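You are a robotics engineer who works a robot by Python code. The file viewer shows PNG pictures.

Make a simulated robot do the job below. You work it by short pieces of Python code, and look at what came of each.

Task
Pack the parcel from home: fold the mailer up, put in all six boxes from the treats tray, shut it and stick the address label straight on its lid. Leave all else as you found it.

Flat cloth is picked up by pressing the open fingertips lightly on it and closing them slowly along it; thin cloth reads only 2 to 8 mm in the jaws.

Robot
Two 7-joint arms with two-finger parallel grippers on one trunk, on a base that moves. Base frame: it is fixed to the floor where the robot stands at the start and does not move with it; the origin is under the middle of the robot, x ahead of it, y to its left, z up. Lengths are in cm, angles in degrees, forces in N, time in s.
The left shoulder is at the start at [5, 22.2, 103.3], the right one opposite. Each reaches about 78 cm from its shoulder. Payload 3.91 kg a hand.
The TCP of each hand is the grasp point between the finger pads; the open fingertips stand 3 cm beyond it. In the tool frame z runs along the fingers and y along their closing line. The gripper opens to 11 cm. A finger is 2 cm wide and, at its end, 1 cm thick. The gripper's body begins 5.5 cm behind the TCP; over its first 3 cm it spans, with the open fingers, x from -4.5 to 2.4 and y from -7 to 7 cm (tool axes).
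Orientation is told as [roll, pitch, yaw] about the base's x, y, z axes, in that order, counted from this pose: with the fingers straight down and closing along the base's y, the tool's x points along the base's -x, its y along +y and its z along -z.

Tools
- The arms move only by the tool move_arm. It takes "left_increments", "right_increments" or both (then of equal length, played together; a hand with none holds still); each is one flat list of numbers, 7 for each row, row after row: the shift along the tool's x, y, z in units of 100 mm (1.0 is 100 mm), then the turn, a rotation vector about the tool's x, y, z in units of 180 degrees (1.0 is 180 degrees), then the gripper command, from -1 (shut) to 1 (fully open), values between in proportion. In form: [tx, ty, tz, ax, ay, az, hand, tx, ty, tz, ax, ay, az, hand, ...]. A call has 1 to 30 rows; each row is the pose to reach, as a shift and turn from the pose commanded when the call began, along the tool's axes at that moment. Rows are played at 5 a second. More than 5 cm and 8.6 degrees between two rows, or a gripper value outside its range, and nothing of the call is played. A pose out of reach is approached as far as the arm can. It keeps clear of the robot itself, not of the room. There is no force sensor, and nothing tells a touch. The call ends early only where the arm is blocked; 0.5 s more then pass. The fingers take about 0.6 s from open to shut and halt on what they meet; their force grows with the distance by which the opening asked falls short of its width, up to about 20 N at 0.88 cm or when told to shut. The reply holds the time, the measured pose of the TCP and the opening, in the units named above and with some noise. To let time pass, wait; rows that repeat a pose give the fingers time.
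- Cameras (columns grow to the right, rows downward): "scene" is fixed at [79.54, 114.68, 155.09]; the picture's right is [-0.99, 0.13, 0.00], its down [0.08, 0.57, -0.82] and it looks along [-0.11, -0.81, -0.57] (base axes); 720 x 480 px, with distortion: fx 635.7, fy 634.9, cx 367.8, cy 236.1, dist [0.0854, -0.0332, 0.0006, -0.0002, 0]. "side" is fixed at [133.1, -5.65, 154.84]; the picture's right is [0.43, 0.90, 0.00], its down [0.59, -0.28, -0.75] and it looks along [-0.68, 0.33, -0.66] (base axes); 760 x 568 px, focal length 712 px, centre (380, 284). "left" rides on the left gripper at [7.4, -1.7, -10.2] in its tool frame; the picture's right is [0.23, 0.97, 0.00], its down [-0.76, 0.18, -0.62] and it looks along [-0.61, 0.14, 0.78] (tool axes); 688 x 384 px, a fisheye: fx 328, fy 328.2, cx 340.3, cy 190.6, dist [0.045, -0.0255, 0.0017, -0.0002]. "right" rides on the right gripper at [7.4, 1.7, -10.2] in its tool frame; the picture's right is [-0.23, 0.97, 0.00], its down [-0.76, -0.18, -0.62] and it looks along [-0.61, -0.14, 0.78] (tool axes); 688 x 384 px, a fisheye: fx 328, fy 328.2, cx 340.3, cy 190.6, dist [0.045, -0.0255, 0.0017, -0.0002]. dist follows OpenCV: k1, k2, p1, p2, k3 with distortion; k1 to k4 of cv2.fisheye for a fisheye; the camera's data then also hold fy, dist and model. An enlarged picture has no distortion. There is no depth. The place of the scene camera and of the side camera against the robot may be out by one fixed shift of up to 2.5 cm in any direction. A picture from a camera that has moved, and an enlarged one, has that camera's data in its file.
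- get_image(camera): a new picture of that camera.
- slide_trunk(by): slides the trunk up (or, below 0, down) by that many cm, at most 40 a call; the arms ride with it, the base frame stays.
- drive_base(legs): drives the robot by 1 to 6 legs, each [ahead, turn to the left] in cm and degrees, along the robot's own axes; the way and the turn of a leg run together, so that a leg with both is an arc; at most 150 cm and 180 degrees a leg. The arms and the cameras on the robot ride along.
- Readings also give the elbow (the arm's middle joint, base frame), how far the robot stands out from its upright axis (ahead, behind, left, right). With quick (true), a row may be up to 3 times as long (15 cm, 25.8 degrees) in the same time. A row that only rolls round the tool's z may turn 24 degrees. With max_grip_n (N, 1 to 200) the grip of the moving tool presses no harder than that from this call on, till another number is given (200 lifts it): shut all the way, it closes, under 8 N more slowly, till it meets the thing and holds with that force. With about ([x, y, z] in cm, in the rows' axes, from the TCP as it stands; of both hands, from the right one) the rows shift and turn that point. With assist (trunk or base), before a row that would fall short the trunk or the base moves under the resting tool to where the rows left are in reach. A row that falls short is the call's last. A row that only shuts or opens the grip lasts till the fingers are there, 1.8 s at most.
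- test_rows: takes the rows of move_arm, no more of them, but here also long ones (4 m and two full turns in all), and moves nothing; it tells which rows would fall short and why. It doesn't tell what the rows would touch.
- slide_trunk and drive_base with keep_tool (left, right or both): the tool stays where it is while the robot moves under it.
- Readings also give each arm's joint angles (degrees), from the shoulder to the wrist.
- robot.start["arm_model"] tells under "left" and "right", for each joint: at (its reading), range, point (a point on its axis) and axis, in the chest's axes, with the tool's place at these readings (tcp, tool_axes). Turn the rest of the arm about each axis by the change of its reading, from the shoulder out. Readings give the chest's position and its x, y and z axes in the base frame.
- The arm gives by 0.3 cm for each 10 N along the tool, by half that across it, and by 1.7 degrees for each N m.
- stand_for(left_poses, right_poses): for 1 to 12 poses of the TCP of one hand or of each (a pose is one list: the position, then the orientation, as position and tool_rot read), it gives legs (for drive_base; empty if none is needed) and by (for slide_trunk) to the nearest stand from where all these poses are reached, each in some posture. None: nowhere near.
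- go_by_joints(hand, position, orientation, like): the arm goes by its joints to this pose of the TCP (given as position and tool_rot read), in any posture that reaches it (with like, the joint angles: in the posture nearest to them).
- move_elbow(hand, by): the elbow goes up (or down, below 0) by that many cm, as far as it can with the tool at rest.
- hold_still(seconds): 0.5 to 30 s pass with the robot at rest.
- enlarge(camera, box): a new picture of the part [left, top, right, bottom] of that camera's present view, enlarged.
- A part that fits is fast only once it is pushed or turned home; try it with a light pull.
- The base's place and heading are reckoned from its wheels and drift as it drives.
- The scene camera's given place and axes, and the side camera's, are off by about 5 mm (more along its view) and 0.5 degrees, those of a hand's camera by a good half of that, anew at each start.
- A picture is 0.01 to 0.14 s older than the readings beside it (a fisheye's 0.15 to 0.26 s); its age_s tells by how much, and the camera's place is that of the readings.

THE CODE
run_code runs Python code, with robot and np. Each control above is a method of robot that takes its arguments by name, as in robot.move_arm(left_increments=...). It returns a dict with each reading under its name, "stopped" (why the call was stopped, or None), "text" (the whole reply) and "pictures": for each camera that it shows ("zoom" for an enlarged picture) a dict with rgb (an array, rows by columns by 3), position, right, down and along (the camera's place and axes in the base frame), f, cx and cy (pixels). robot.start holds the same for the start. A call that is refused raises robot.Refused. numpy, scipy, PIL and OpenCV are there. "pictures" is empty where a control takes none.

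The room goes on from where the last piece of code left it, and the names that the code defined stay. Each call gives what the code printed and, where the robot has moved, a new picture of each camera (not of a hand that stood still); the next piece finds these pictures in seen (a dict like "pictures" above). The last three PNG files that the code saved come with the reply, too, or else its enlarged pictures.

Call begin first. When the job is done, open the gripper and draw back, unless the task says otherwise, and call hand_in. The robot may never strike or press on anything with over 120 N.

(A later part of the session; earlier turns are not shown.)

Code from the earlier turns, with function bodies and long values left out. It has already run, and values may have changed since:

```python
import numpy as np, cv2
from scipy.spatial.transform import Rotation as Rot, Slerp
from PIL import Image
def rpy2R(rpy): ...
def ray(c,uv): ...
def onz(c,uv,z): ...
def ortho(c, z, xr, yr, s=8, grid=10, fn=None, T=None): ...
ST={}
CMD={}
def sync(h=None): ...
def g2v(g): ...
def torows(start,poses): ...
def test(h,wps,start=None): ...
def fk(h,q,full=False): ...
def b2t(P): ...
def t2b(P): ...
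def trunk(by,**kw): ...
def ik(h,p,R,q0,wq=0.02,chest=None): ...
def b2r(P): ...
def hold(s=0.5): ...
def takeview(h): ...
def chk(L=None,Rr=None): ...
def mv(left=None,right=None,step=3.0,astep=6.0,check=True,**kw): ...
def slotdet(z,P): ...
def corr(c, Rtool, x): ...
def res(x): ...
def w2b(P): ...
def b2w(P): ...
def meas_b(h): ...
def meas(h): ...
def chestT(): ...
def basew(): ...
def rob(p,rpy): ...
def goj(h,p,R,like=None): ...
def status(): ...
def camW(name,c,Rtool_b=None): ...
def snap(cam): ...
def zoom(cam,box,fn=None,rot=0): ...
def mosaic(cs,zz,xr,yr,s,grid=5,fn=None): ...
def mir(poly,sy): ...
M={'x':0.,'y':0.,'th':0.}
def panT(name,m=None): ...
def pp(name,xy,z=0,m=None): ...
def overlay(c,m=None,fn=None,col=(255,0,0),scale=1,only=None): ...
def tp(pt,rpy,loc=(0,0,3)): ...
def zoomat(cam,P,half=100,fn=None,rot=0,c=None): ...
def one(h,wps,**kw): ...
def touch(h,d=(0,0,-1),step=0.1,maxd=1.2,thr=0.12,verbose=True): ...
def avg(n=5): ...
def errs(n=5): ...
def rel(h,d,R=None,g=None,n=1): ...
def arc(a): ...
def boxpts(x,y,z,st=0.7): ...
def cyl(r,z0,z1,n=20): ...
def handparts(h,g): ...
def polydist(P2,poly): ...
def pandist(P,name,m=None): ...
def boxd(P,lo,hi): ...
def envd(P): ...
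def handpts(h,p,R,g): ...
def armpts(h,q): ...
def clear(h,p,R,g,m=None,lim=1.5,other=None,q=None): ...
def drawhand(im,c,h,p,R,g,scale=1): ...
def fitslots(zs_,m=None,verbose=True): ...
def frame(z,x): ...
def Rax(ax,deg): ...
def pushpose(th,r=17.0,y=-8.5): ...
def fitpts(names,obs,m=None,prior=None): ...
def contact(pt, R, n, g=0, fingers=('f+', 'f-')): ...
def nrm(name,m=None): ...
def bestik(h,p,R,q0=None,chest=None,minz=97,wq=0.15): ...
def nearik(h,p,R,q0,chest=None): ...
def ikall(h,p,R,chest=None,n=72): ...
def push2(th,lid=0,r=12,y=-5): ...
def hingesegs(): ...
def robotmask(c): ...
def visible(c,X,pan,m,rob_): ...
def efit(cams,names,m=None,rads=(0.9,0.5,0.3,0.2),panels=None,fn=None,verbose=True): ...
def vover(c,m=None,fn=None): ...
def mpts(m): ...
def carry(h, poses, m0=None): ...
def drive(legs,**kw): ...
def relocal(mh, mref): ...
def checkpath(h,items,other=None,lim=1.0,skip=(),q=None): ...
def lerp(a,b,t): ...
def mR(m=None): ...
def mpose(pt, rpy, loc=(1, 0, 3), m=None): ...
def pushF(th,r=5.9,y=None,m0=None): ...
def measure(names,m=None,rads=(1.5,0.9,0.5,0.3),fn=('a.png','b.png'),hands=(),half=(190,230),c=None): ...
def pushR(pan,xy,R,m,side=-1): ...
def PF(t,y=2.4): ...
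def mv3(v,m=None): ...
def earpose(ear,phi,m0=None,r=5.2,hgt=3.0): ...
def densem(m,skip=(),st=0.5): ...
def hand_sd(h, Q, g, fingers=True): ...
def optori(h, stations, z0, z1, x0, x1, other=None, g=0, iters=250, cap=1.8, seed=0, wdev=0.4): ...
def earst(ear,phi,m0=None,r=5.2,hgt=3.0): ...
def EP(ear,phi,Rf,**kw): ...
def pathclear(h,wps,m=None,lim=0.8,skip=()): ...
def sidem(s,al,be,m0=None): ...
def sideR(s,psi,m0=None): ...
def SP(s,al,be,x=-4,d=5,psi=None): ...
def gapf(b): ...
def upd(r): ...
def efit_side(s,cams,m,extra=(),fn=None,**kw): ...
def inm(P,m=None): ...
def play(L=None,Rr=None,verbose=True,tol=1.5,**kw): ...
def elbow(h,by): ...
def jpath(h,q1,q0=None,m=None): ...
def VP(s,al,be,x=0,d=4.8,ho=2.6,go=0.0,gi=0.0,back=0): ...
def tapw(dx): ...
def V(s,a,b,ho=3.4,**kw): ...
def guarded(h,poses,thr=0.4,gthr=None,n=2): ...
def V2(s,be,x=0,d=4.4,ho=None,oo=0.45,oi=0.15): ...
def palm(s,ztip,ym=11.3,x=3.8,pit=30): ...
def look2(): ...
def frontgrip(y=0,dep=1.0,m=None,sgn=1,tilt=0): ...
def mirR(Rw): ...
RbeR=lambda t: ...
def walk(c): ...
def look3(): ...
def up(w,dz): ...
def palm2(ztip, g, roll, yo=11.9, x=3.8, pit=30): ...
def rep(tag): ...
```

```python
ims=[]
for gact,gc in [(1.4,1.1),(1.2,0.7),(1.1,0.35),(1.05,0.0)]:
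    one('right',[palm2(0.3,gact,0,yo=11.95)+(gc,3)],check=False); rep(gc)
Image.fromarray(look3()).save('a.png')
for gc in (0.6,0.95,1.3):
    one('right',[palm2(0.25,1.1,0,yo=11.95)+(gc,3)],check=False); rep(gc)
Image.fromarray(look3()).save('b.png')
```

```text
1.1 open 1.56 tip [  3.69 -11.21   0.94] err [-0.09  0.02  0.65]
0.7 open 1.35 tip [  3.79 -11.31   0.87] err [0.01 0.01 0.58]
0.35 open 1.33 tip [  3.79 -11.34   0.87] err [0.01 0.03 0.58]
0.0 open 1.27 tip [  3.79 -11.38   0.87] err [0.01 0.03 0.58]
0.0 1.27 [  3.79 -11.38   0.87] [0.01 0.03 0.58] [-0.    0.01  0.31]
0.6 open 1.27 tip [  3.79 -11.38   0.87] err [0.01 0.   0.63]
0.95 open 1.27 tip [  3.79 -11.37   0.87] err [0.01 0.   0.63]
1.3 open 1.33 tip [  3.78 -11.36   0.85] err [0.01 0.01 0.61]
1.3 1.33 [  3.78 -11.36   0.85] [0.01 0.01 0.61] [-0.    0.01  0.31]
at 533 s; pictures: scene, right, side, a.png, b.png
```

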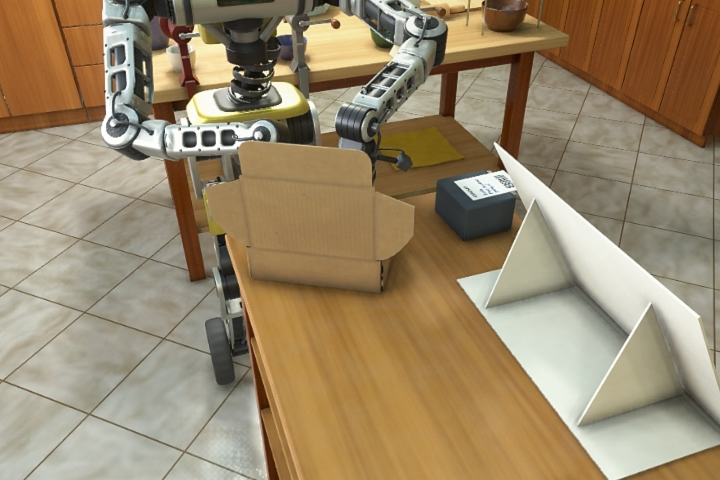

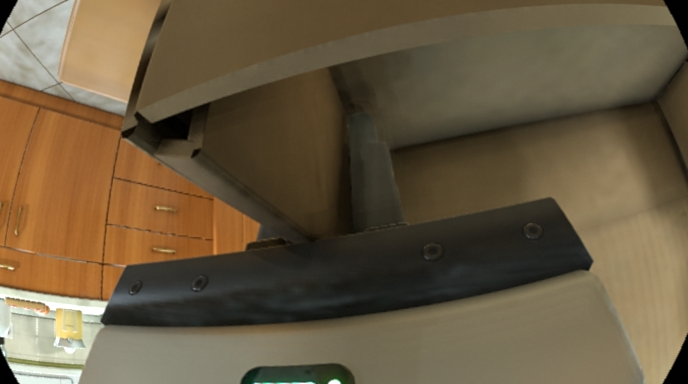

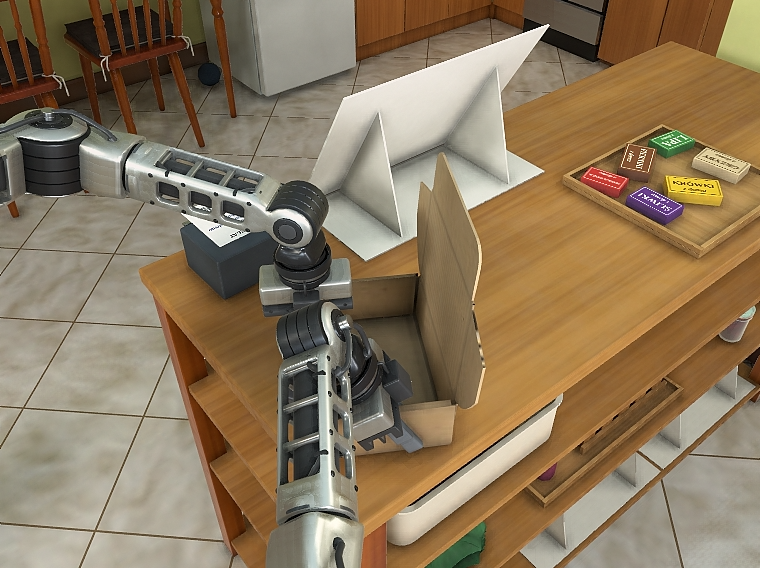

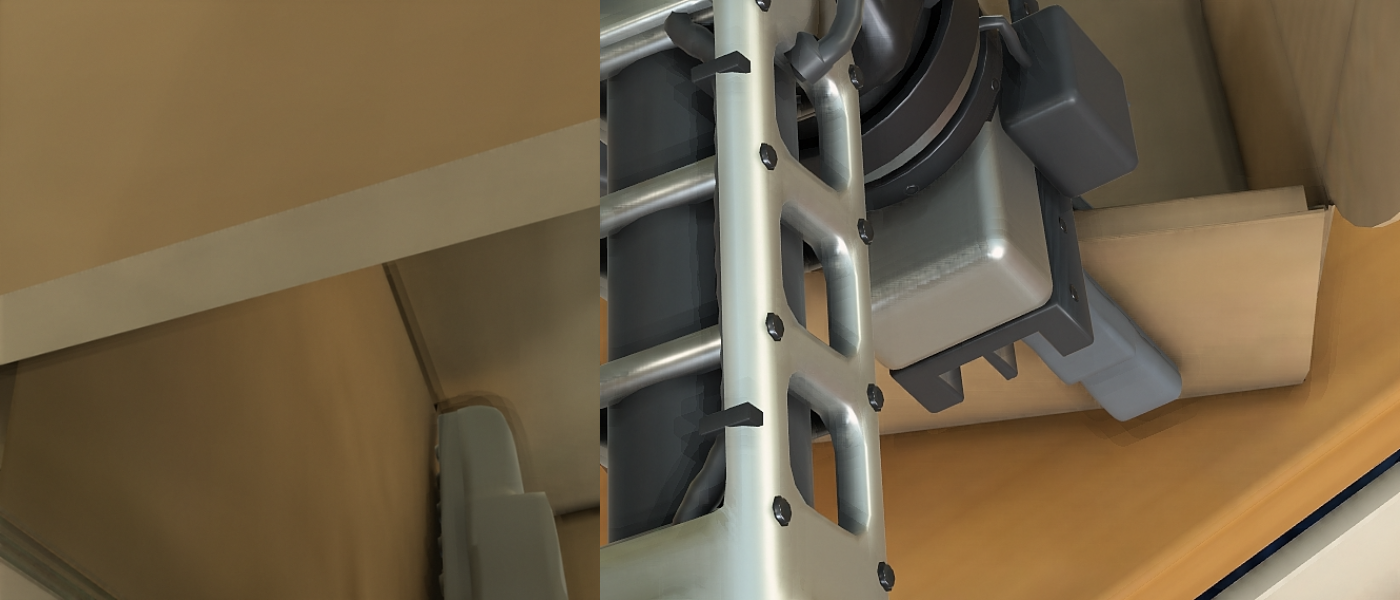

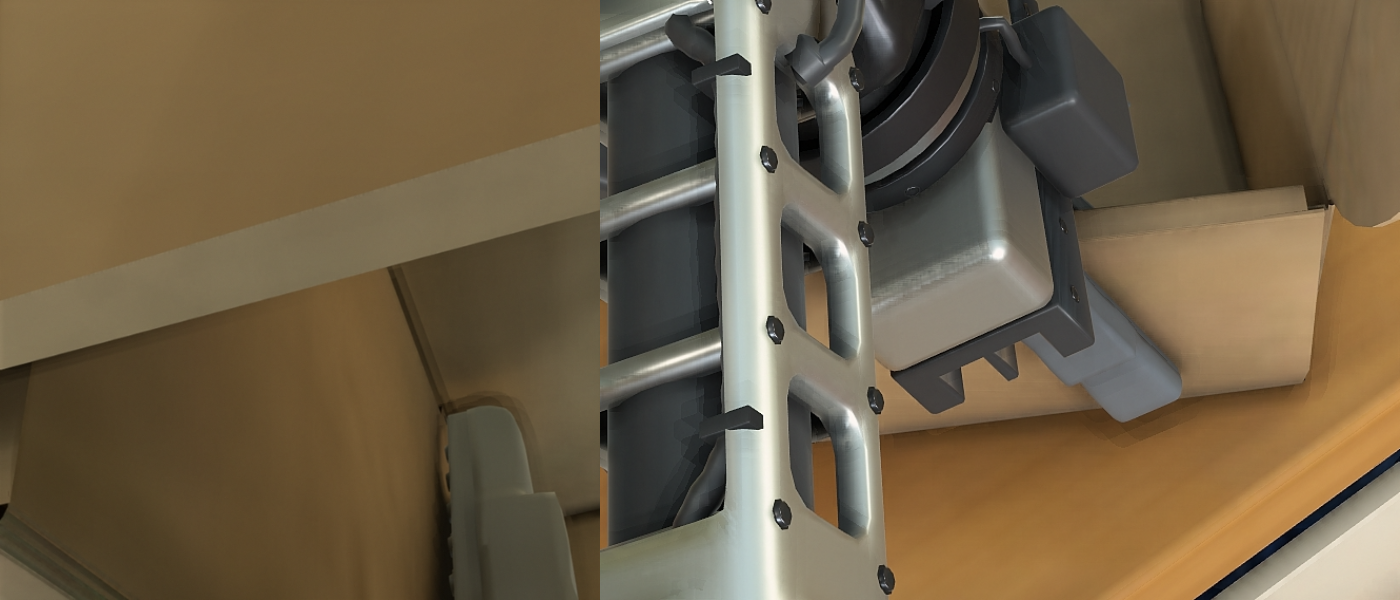

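```python
one('right',[palm2(0.95,1.15,0,yo=11.95)+(1.3,2)],check=False); rep('eased')
one('right',[palm2(0.95,1.05,0,yo=11.95)+(0.0,4)],check=False); rep('shut')
one('right',[palm2(1.15,1.0,0,yo=11.95)+(0.0,3)],check=False); rep('shut up')
one('right',[palm2(1.05,1.0,2,yo=11.95)+(0.0,3)],check=False); rep('roll+2')
one('right',[palm2(1.05,1.0,-2,yo=11.95)+(0.0,3)],check=False); rep('roll-2')
one('right',[palm2(1.0,1.0,0,yo=11.95)+(0.0,3)],check=False); rep('roll0')
Image.fromarray(look3()).save('a.png')
```

```text
eased open 1.37 tip [  3.92 -11.3    1.16] err [0.13 0.06 0.21]
shut open 0.91 tip [  3.83 -11.49   1.09] err [ 0.02 -0.08  0.14]
shut up open 0.91 tip [  3.82 -11.49   1.09] err [ 0.01 -0.06 -0.06]
roll+2 open 0.92 tip [  3.81 -11.5    1.13] err [-0.   -0.01  0.06]
roll-2 open 0.91 tip [  3.86 -11.49   1.12] err [ 0.06 -0.14  0.09]
roll0 open 0.91 tip [  3.8  -11.5    1.09] err [-0.01 -0.07  0.09]
0.0 0.91 [  3.8  -11.5    1.09] [-0.01 -0.07  0.09] [0.03 0.05 0.31]
at 538 s; pictures: scene, right, side, a.png
```

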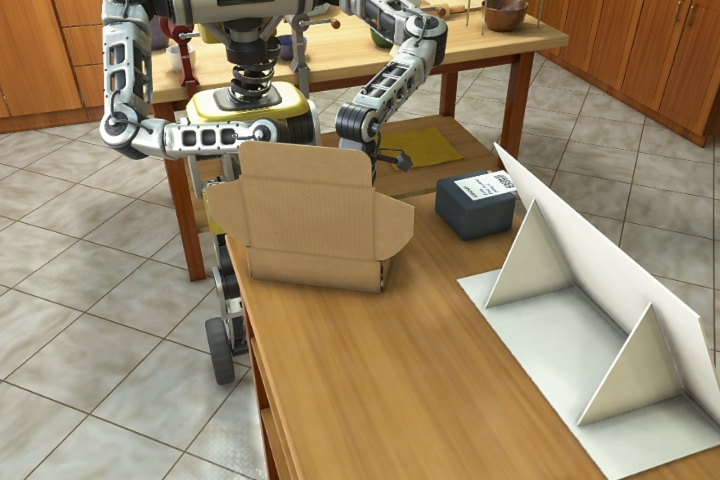

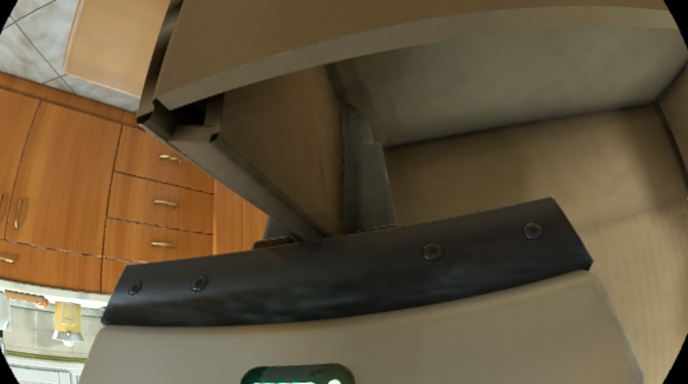

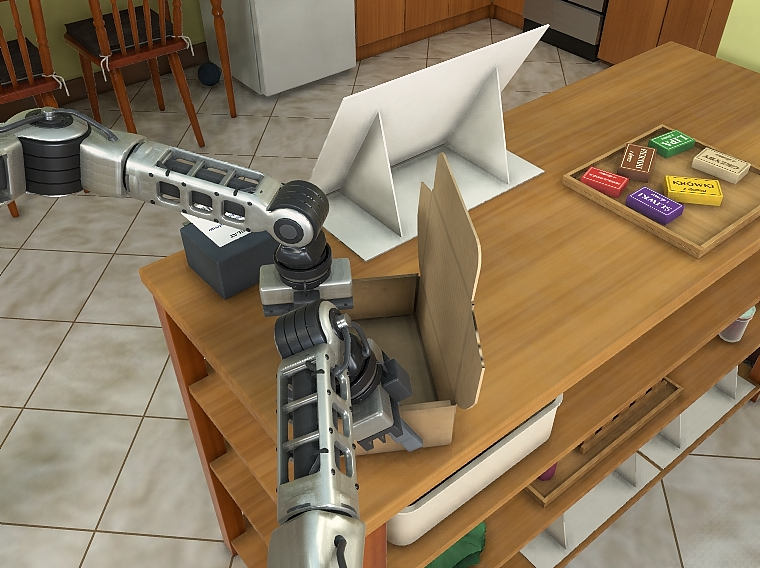

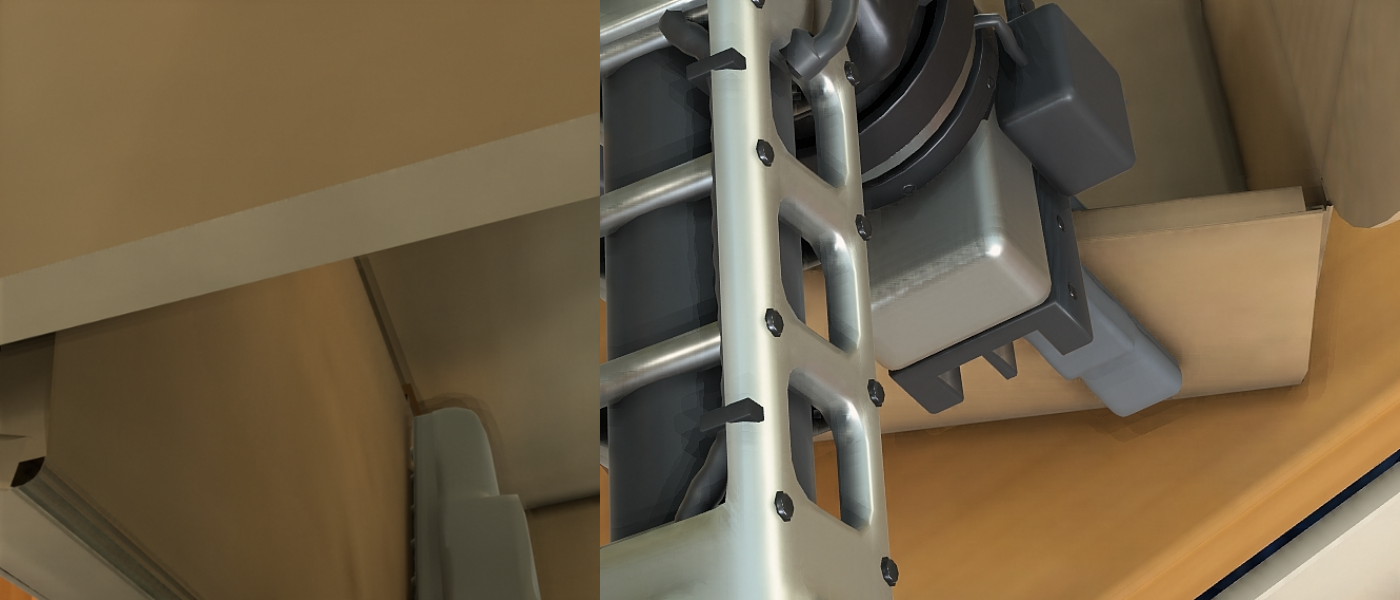

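```python
one('right',[palm2(0.6,1.0,0,yo=11.95)+(0.5,2)],check=False); rep('press')
for zt,gc in ((0.25,0.6),(0.2,0.95),(0.15,1.3),(0.15,1.65)):
    one('right',[palm2(zt,1.1,0,yo=11.95)+(gc,3)],check=False); rep(gc)
    if gc==0.95: Image.fromarray(look3()).save('a.png')
Image.fromarray(look3()).save('b.png')
```

```text
press open 0.94 tip [  3.8  -11.49   1.08] err [-0.   -0.06  0.48]
0.6 open 1.0 tip [  3.72 -11.58   1.01] err [-0.08 -0.19  0.76]
0.95 open 1.08 tip [  3.87 -11.43   0.92] err [ 0.07 -0.06  0.72]
0.95 1.08 [  3.87 -11.43   0.92] [ 0.07 -0.06  0.72] [0.01 0.05 0.31]
1.3 open 1.37 tip [  3.9  -11.29   0.76] err [0.12 0.08 0.62]
1.65 open 1.65 tip [  3.93 -11.25   0.77] err [0.13 0.1  0.62]
1.65 1.65 [  3.93 -11.25   0.77] [0.13 0.1  0.62] [0.01 0.05 0.31]
at 543 s; pictures: scene, right, side, a.png, b.png
```

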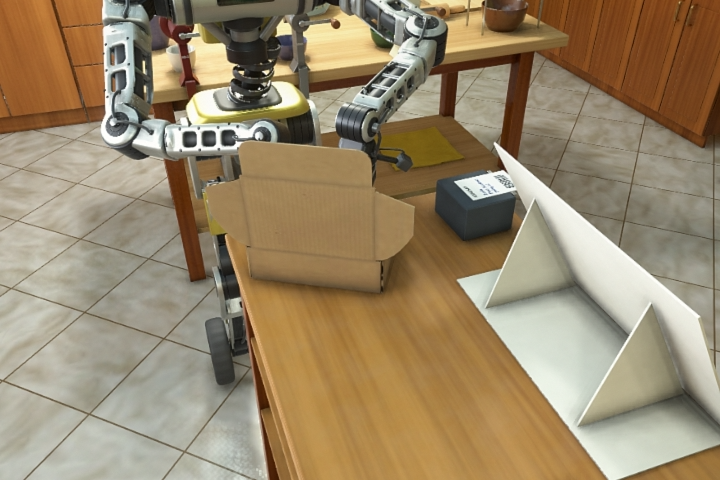

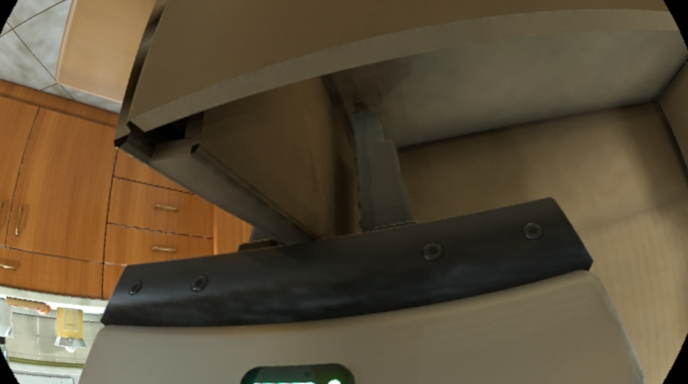

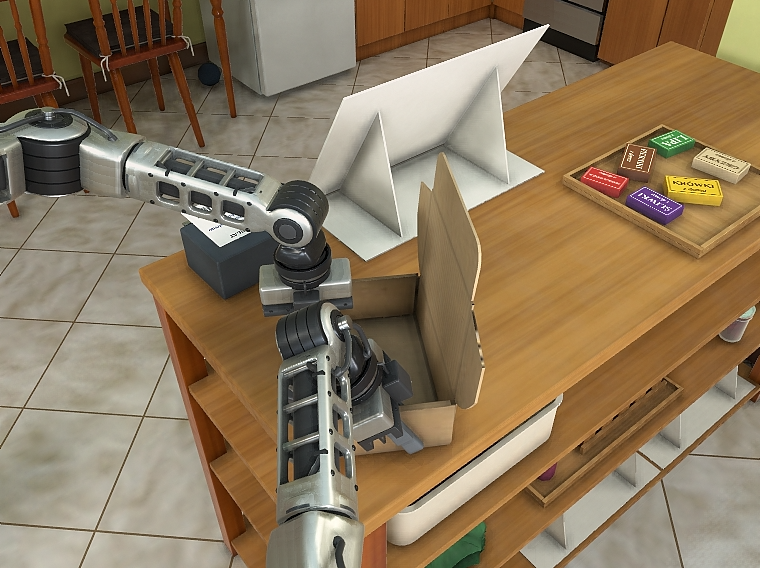

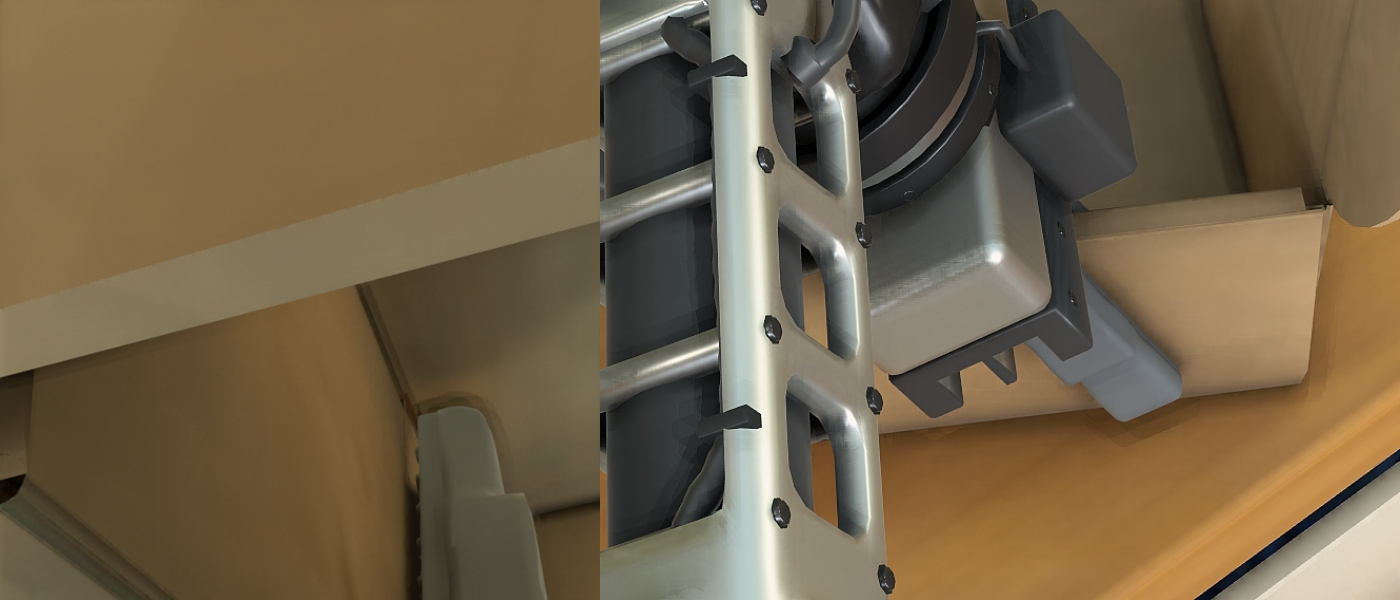

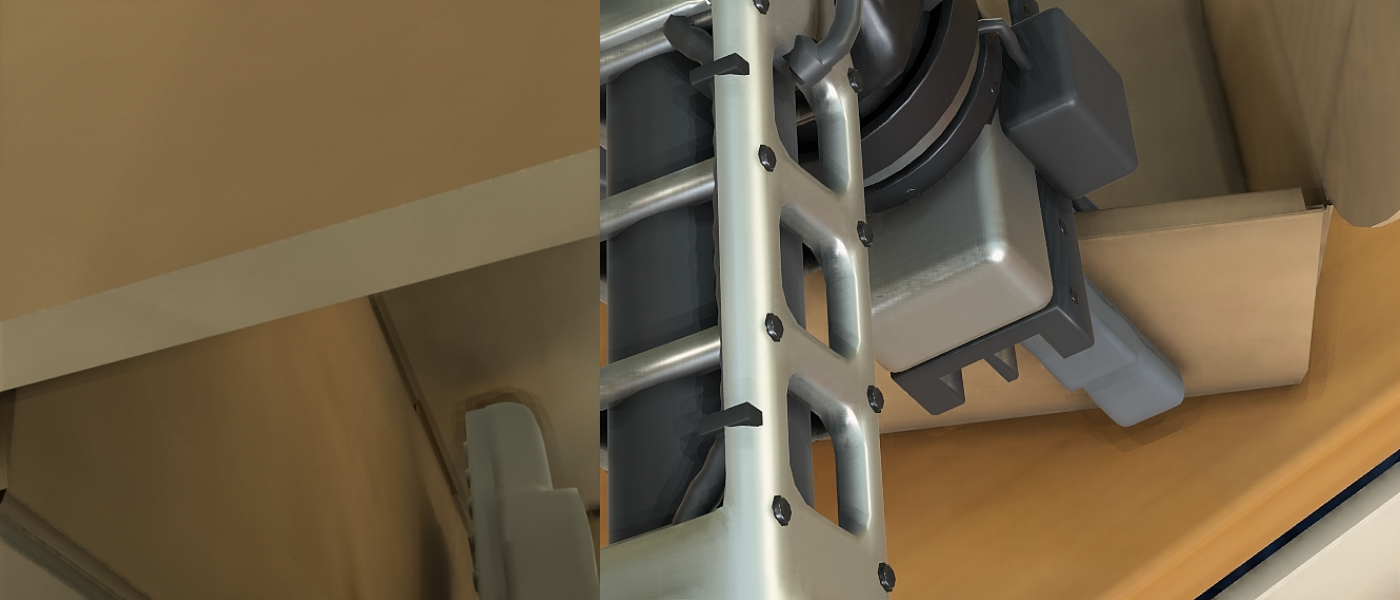

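```python
one('right',[palm2(0.15,1.1,0,yo=11.95)+(2.2,2)],check=False); rep('open')
one('right',[rel('right',[0,0,1.3],None,2.6,2)],check=False); rep('up')
one('right',[rel('right',[0,0,2.0],None,2.6,2)],check=False); rep('up')
hold(1.0)
Image.fromarray(look3()).save('a.png')
z=zoomat('right',pp('base',(-6,-11.3),6),70,'b.png')
```

```text
open open 1.94 tip [  3.9  -11.28   0.76] err [0.12 0.09 0.62]
up open 2.56 tip [  3.91 -11.3    1.73] err [0.1  0.08 0.27]
up open 2.56 tip [  3.81 -11.36   3.71] err [0.   0.02 0.25]
2.6 2.56 [  3.79 -11.34   3.68] [-0.02  0.05  0.22] [-0.03 -0.04  0.31]
at 546 s; pictures: scene, right, side, a.png, b.png
```

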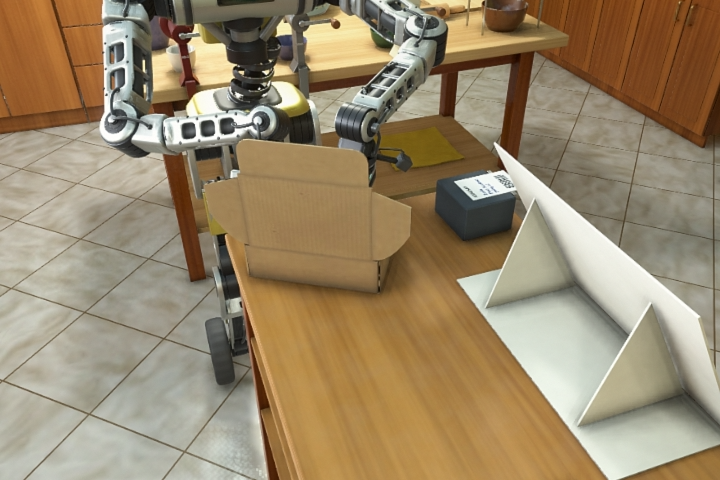

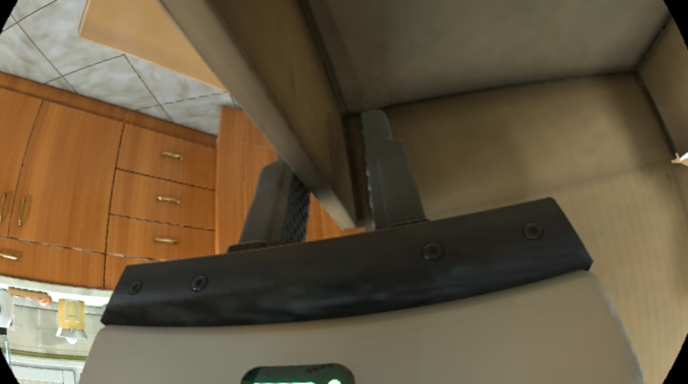

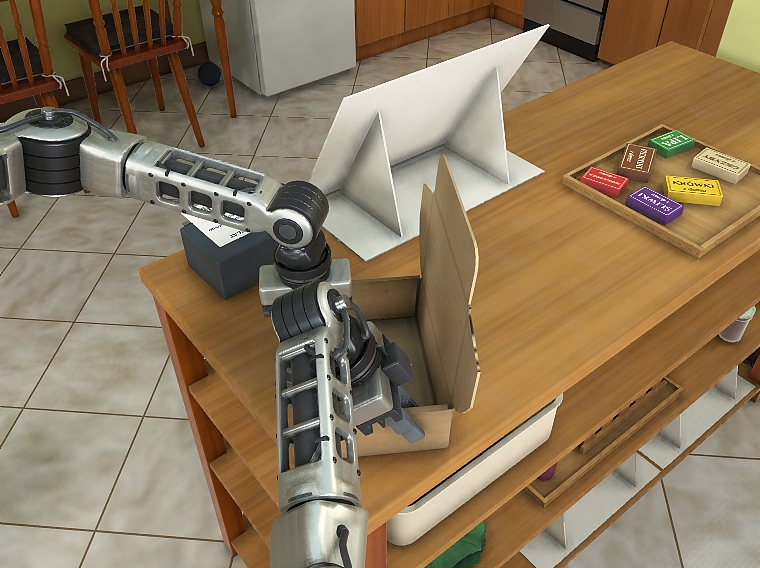

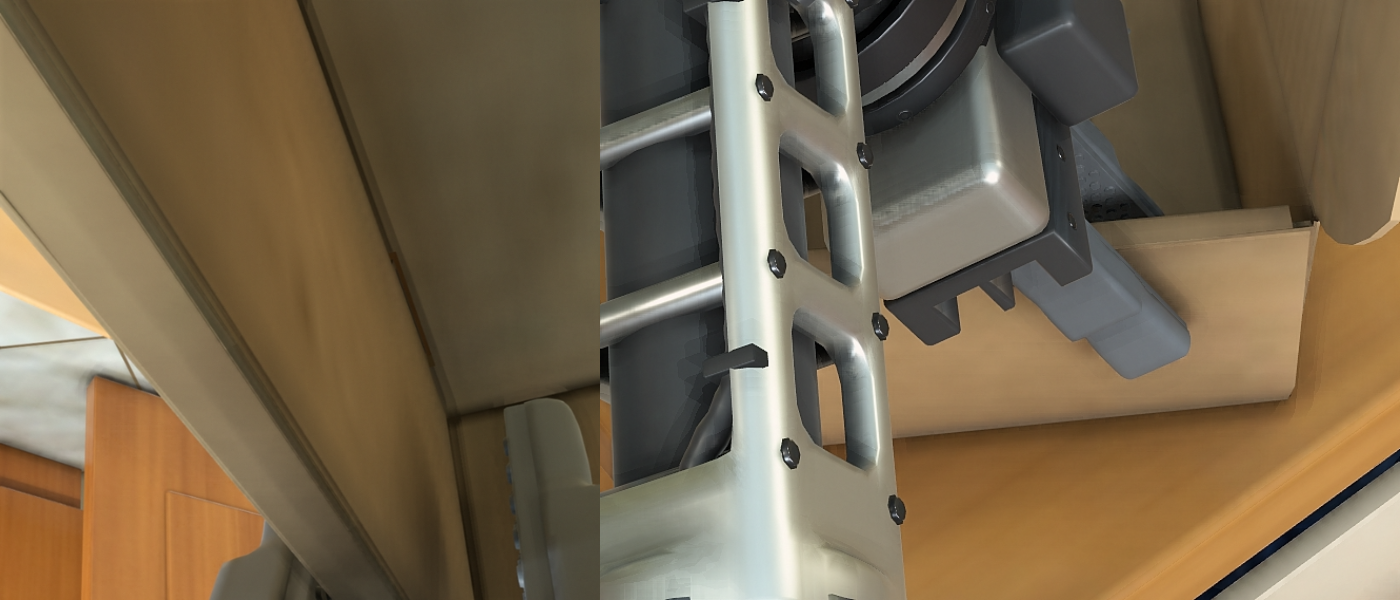

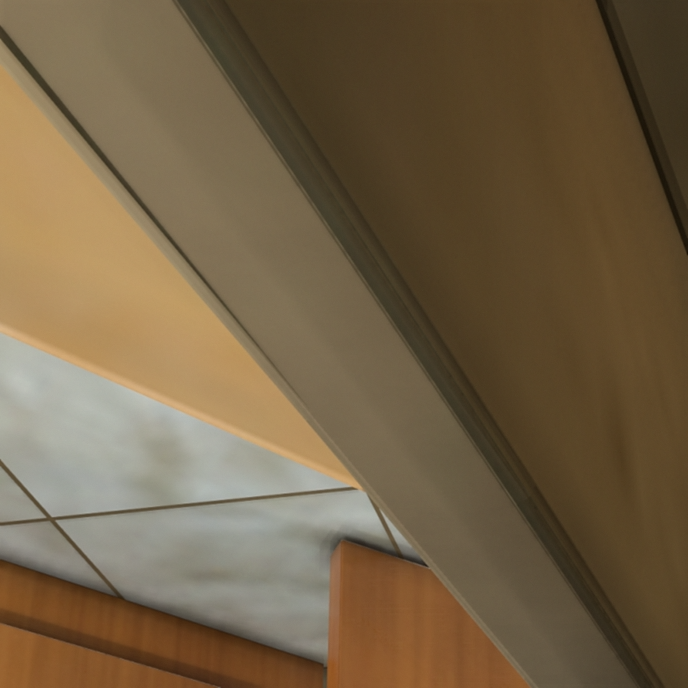

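```python
M.update(sidem('R',90,180)); M.update(feR=90,beR=90)
one('right',[rel('right',mv3([0,-0.5,0.3]),None,3.2,2),rel('right',mv3([-1,-0.5,9]),None,3.2)],check=False)
one('left',[rel('left',[0,0,0.3],None,0,2),rel('left',[0,0,0.3],None,2.5,3)],check=False)
one('left',[rel('left',[0,0,9],None,2.5),(CMD['left'][0]+mv3([-10,14,14]),rpy2R([0,0,20]),2.5)])
pv,Rv=mpose((0,-2,9),[0,-10,0])
one('right',[(pv,Rv,8)])
m=measure(['x','y','th','front','back','lid','outL','outR'],M,hands=[('right',pp('base',(-2,0),2),190)],fn=None)
zoomat('right',pp('base',(-2,-11),2),80,'a.png'); zoomat('right',pp('base',(-2,11),2),80,'b.png'); zoomat('side',pp('base',(0,0),5),110,'c.png')
status()
```

```text
{'x': 2.11, 'y': -10.86, 'th': 57.83, 'front': 307.39, 'back': 87.71, 'lid': -1.25, 'outL': 92.04, 'outR': 90.79} n 255 med 0.38
left p [-22.82 -16.15 103.24] rpy [-0.1  0.1 19.9] open 2.54 err [-0.02 -0.2   0.09] J [88.1, 45.6, -82.4, 82.6, 87.9, -96.1, -33.2] elb [-38. -40. 119.]
right p [  3.95 -11.33  96.82] rpy [  0.4 -10.3  57.8] open 8.05 err [0.08 0.06 0.32] J [65.5, -6.8, -48.6, 54.7, 32.4, -103.4, 74.0] elb [ 21. -35. 109.]
base [  3.7  -66.96  89.52] chest z 119.72 t 554.5
at 555 s; pictures: scene, right, left, side, a.png, b.png, c.png
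```

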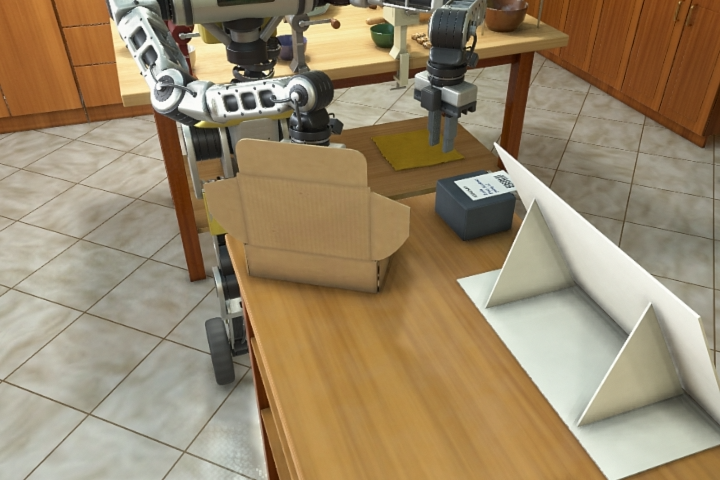

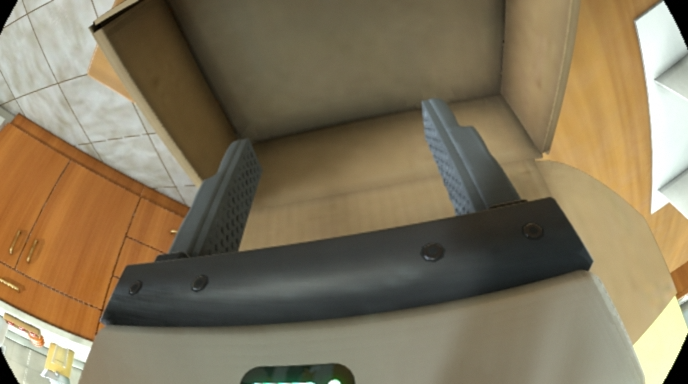

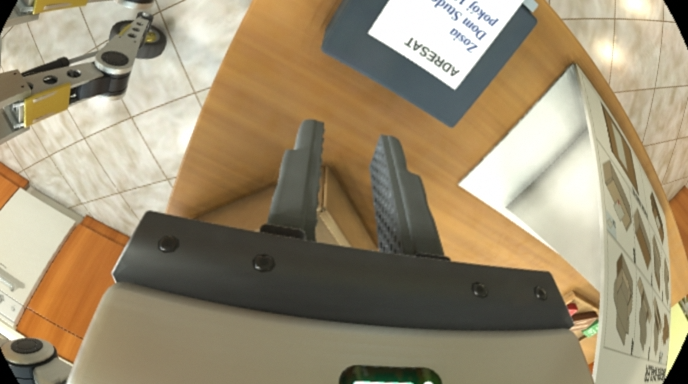

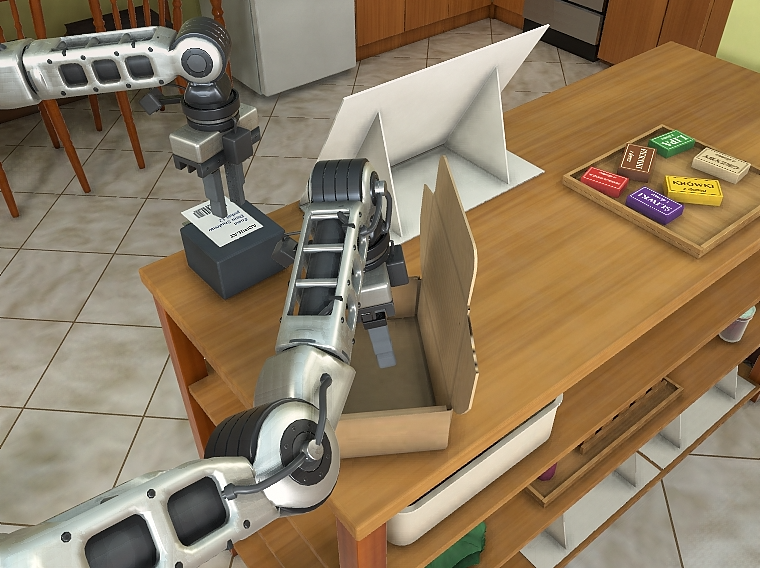

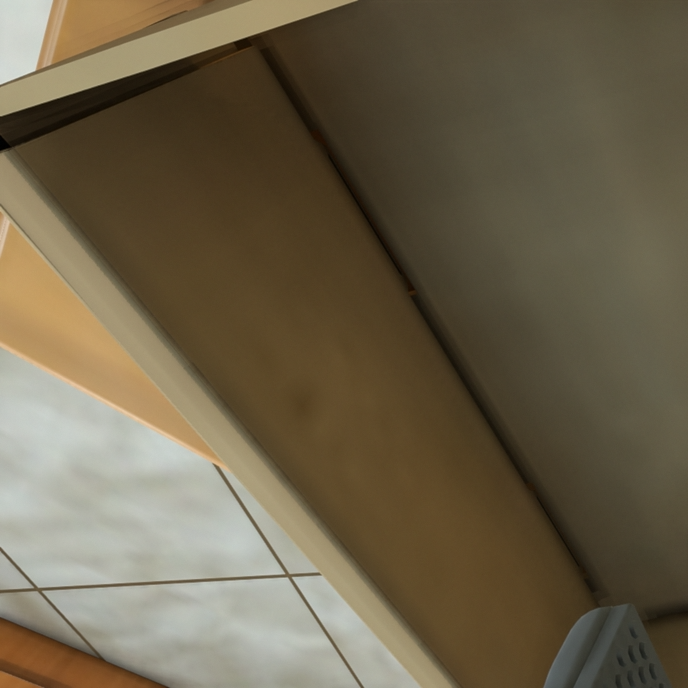

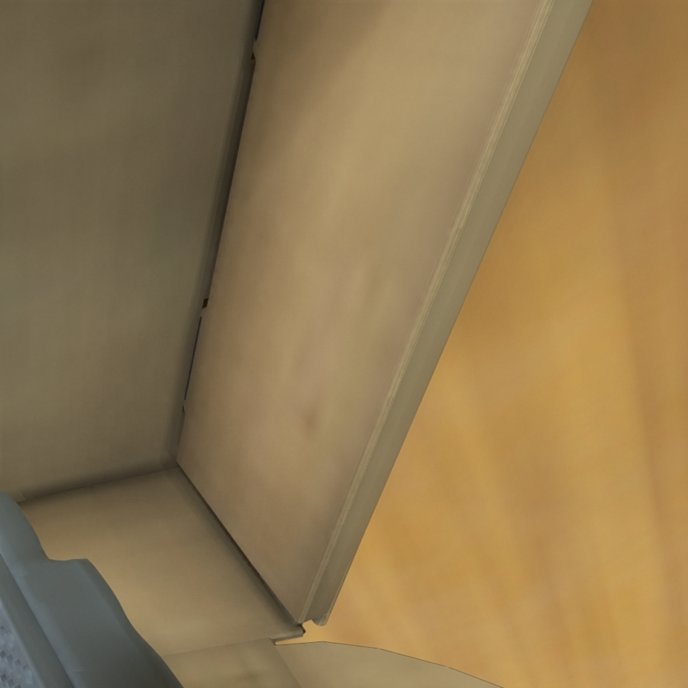

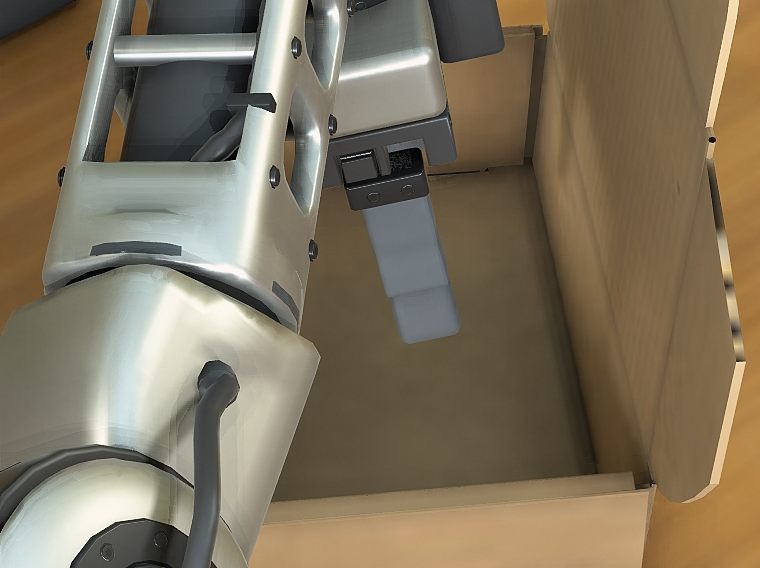

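```python
M.update(x=m['x'],y=m['y'],th=m['th'],back=87.5,lid=-1,front=88)
print(ST['stands out'])
zt=zoom('side',[550,110,760,267],'a.png')
one('right',[(CMD['right'][0]+mv3([-6,-8,6]),None,0),(np.array([40,-25,108.]),frame((0.55,0.55,-0.6),(0,0,1))@np.diag([-1,-1,1]),0)] if False else [(CMD['right'][0]+mv3([-6,-8,6]),None,0),(np.array([38,-22,108.]),rpy2R([0,-62,55]),0)])
status()
```

```text
[60.2, 29.3, 48.6, 29.3]
left p [-22.83 -16.16 103.24] rpy [-0.1  0.1 19.9] open 2.54 err [-0.02 -0.21  0.09] J [91.0, 45.8, -86.9, 82.6, 90.3, -94.0, -33.2] elb [-39. -40. 120.]
right p [ 38.18 -22.13 108.28] rpy [  0.3 -62.2  54.7] open 0.0 err [ 0.18 -0.13  0.28] J [85.5, 70.1, -91.2, 133.2, 23.4, -95.6, 96.4] elb [ 53. -51. 119.]
base [  3.7  -66.96  89.52] chest z 119.73 t 558.0
at 558 s; pictures: scene, right, side, a.png
```

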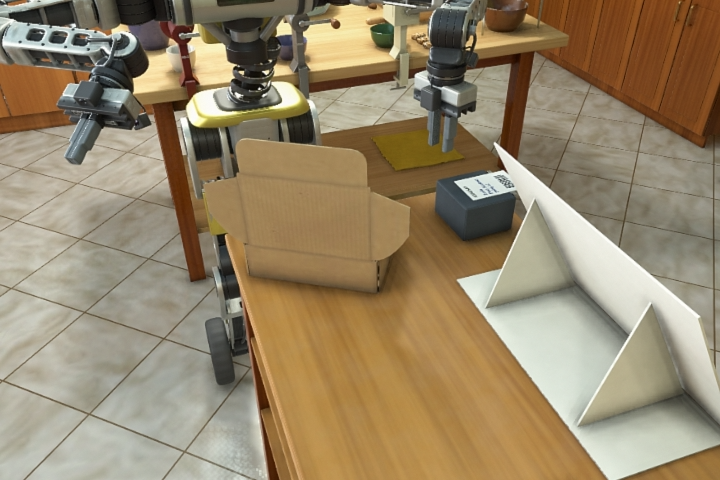

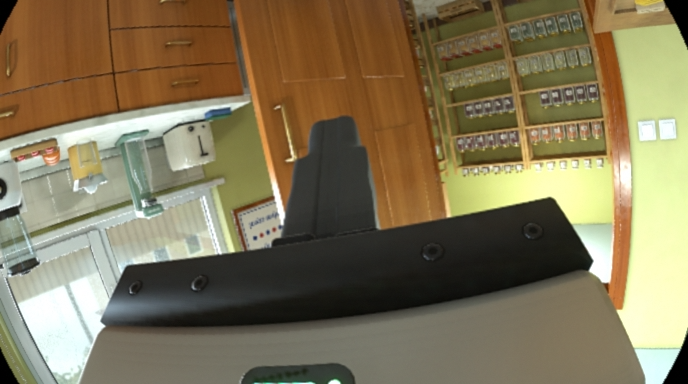

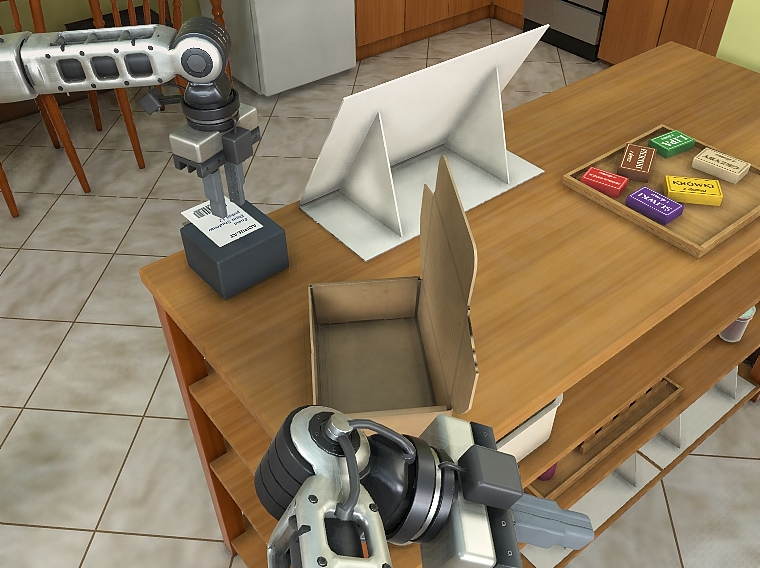

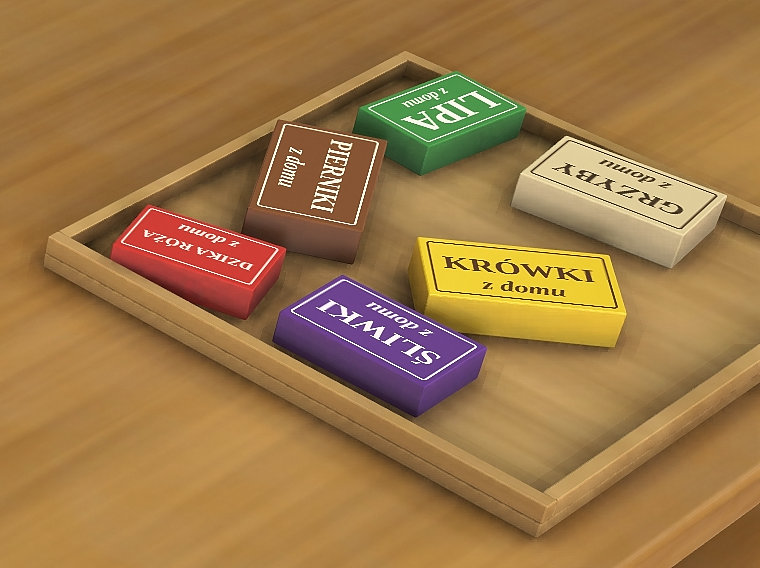

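```python
TOPS={'red':([(147,205),(286,249),(254,288),(112,243)],2,(246,318)),'brown':([(277,120),(387,140),(361,232),(246,206)],2,(354,263)),
'green':([(457,71),(527,106),(427,146),(359,108)],2,(420,175)),'beige':([(565,135),(728,197),(684,235),(520,173)],2,(672,268)),
'yellow':([(417,237),(611,256),(627,317),(429,294)],2,(613,347)),'purple':([(342,275),(487,347),(424,386),(279,312)],2,(417,416))}
ZF=84.6
IT={}
for k,(c4,i,b) in TOPS.items():
    B=onz(zt,b,ZF); d=ray(zt,c4[i]); p=np.array(zt['position']); s=((B-p)[:2]@d[:2])/(d[:2]@d[:2]); h=(p+s*d)[2]-ZF
    P=onz(zt,np.array(c4,float),ZF+h); e1=(P[1]-P[0]+P[2]-P[3])/2; e2=(P[3]-P[0]+P[2]-P[1])/2
    if np.linalg.norm(e2)>np.linalg.norm(e1): e1,e2=e2,e1
    IT[k]=dict(x=P[:,0].mean(),y=P[:,1].mean(),a=np.degrees(np.arctan2(e1[1],e1[0]))%180,l=np.linalg.norm(e1),w=np.linalg.norm(e2),h=h)
    print(k,{a:round(float(b),2) for a,b in IT[k].items()})
print(onz(zt,np.array([(46,237),(406,51),(545,508)],float),86.3), onz(zt,np.array([(44,266),(539,537)],float),84.05))
one('right',[(np.array([38,-22,108.]),rpy2R([0,-25,65]),0)])
c=snap('right'); ortho(c,0,(-10,170),(-130,130),3.5,20,'a.png')
ortho(snap('scene'),0,(-10,170),(-130,130),3.5,20,'b.png')
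```

```text
red {'x': -8.11, 'y': 49.08, 'a': 17.91, 'l': 7.16, 'w': 4.22, 'h': 1.73}
brown {'x': -8.61, 'y': 59.15, 'a': 118.0, 'l': 9.37, 'w': 5.59, 'h': 1.79}
green {'x': -8.67, 'y': 69.95, 'a': 83.45, 'l': 7.59, 'w': 4.54, 'h': 1.71}
beige {'x': 1.71, 'y': 70.18, 'a': 7.78, 'l': 8.52, 'w': 5.06, 'h': 1.91}
yellow {'x': 3.19, 'y': 59.09, 'a': 40.08, 'l': 9.03, 'w': 5.2, 'h': 1.76}
purple {'x': 1.72, 'y': 50.17, 'a': 2.03, 'l': 7.86, 'w': 4.96, 'h': 1.67}
[[-13.33  43.85  86.3 ]
 [-13.53  73.61  86.3 ]
 [ 14.25  44.26  86.3 ]] [[-13.72  44.71  84.05]
 [ 14.05  45.26  84.05]]
at 560 s; pictures: scene, right, side, a.png, b.png
```

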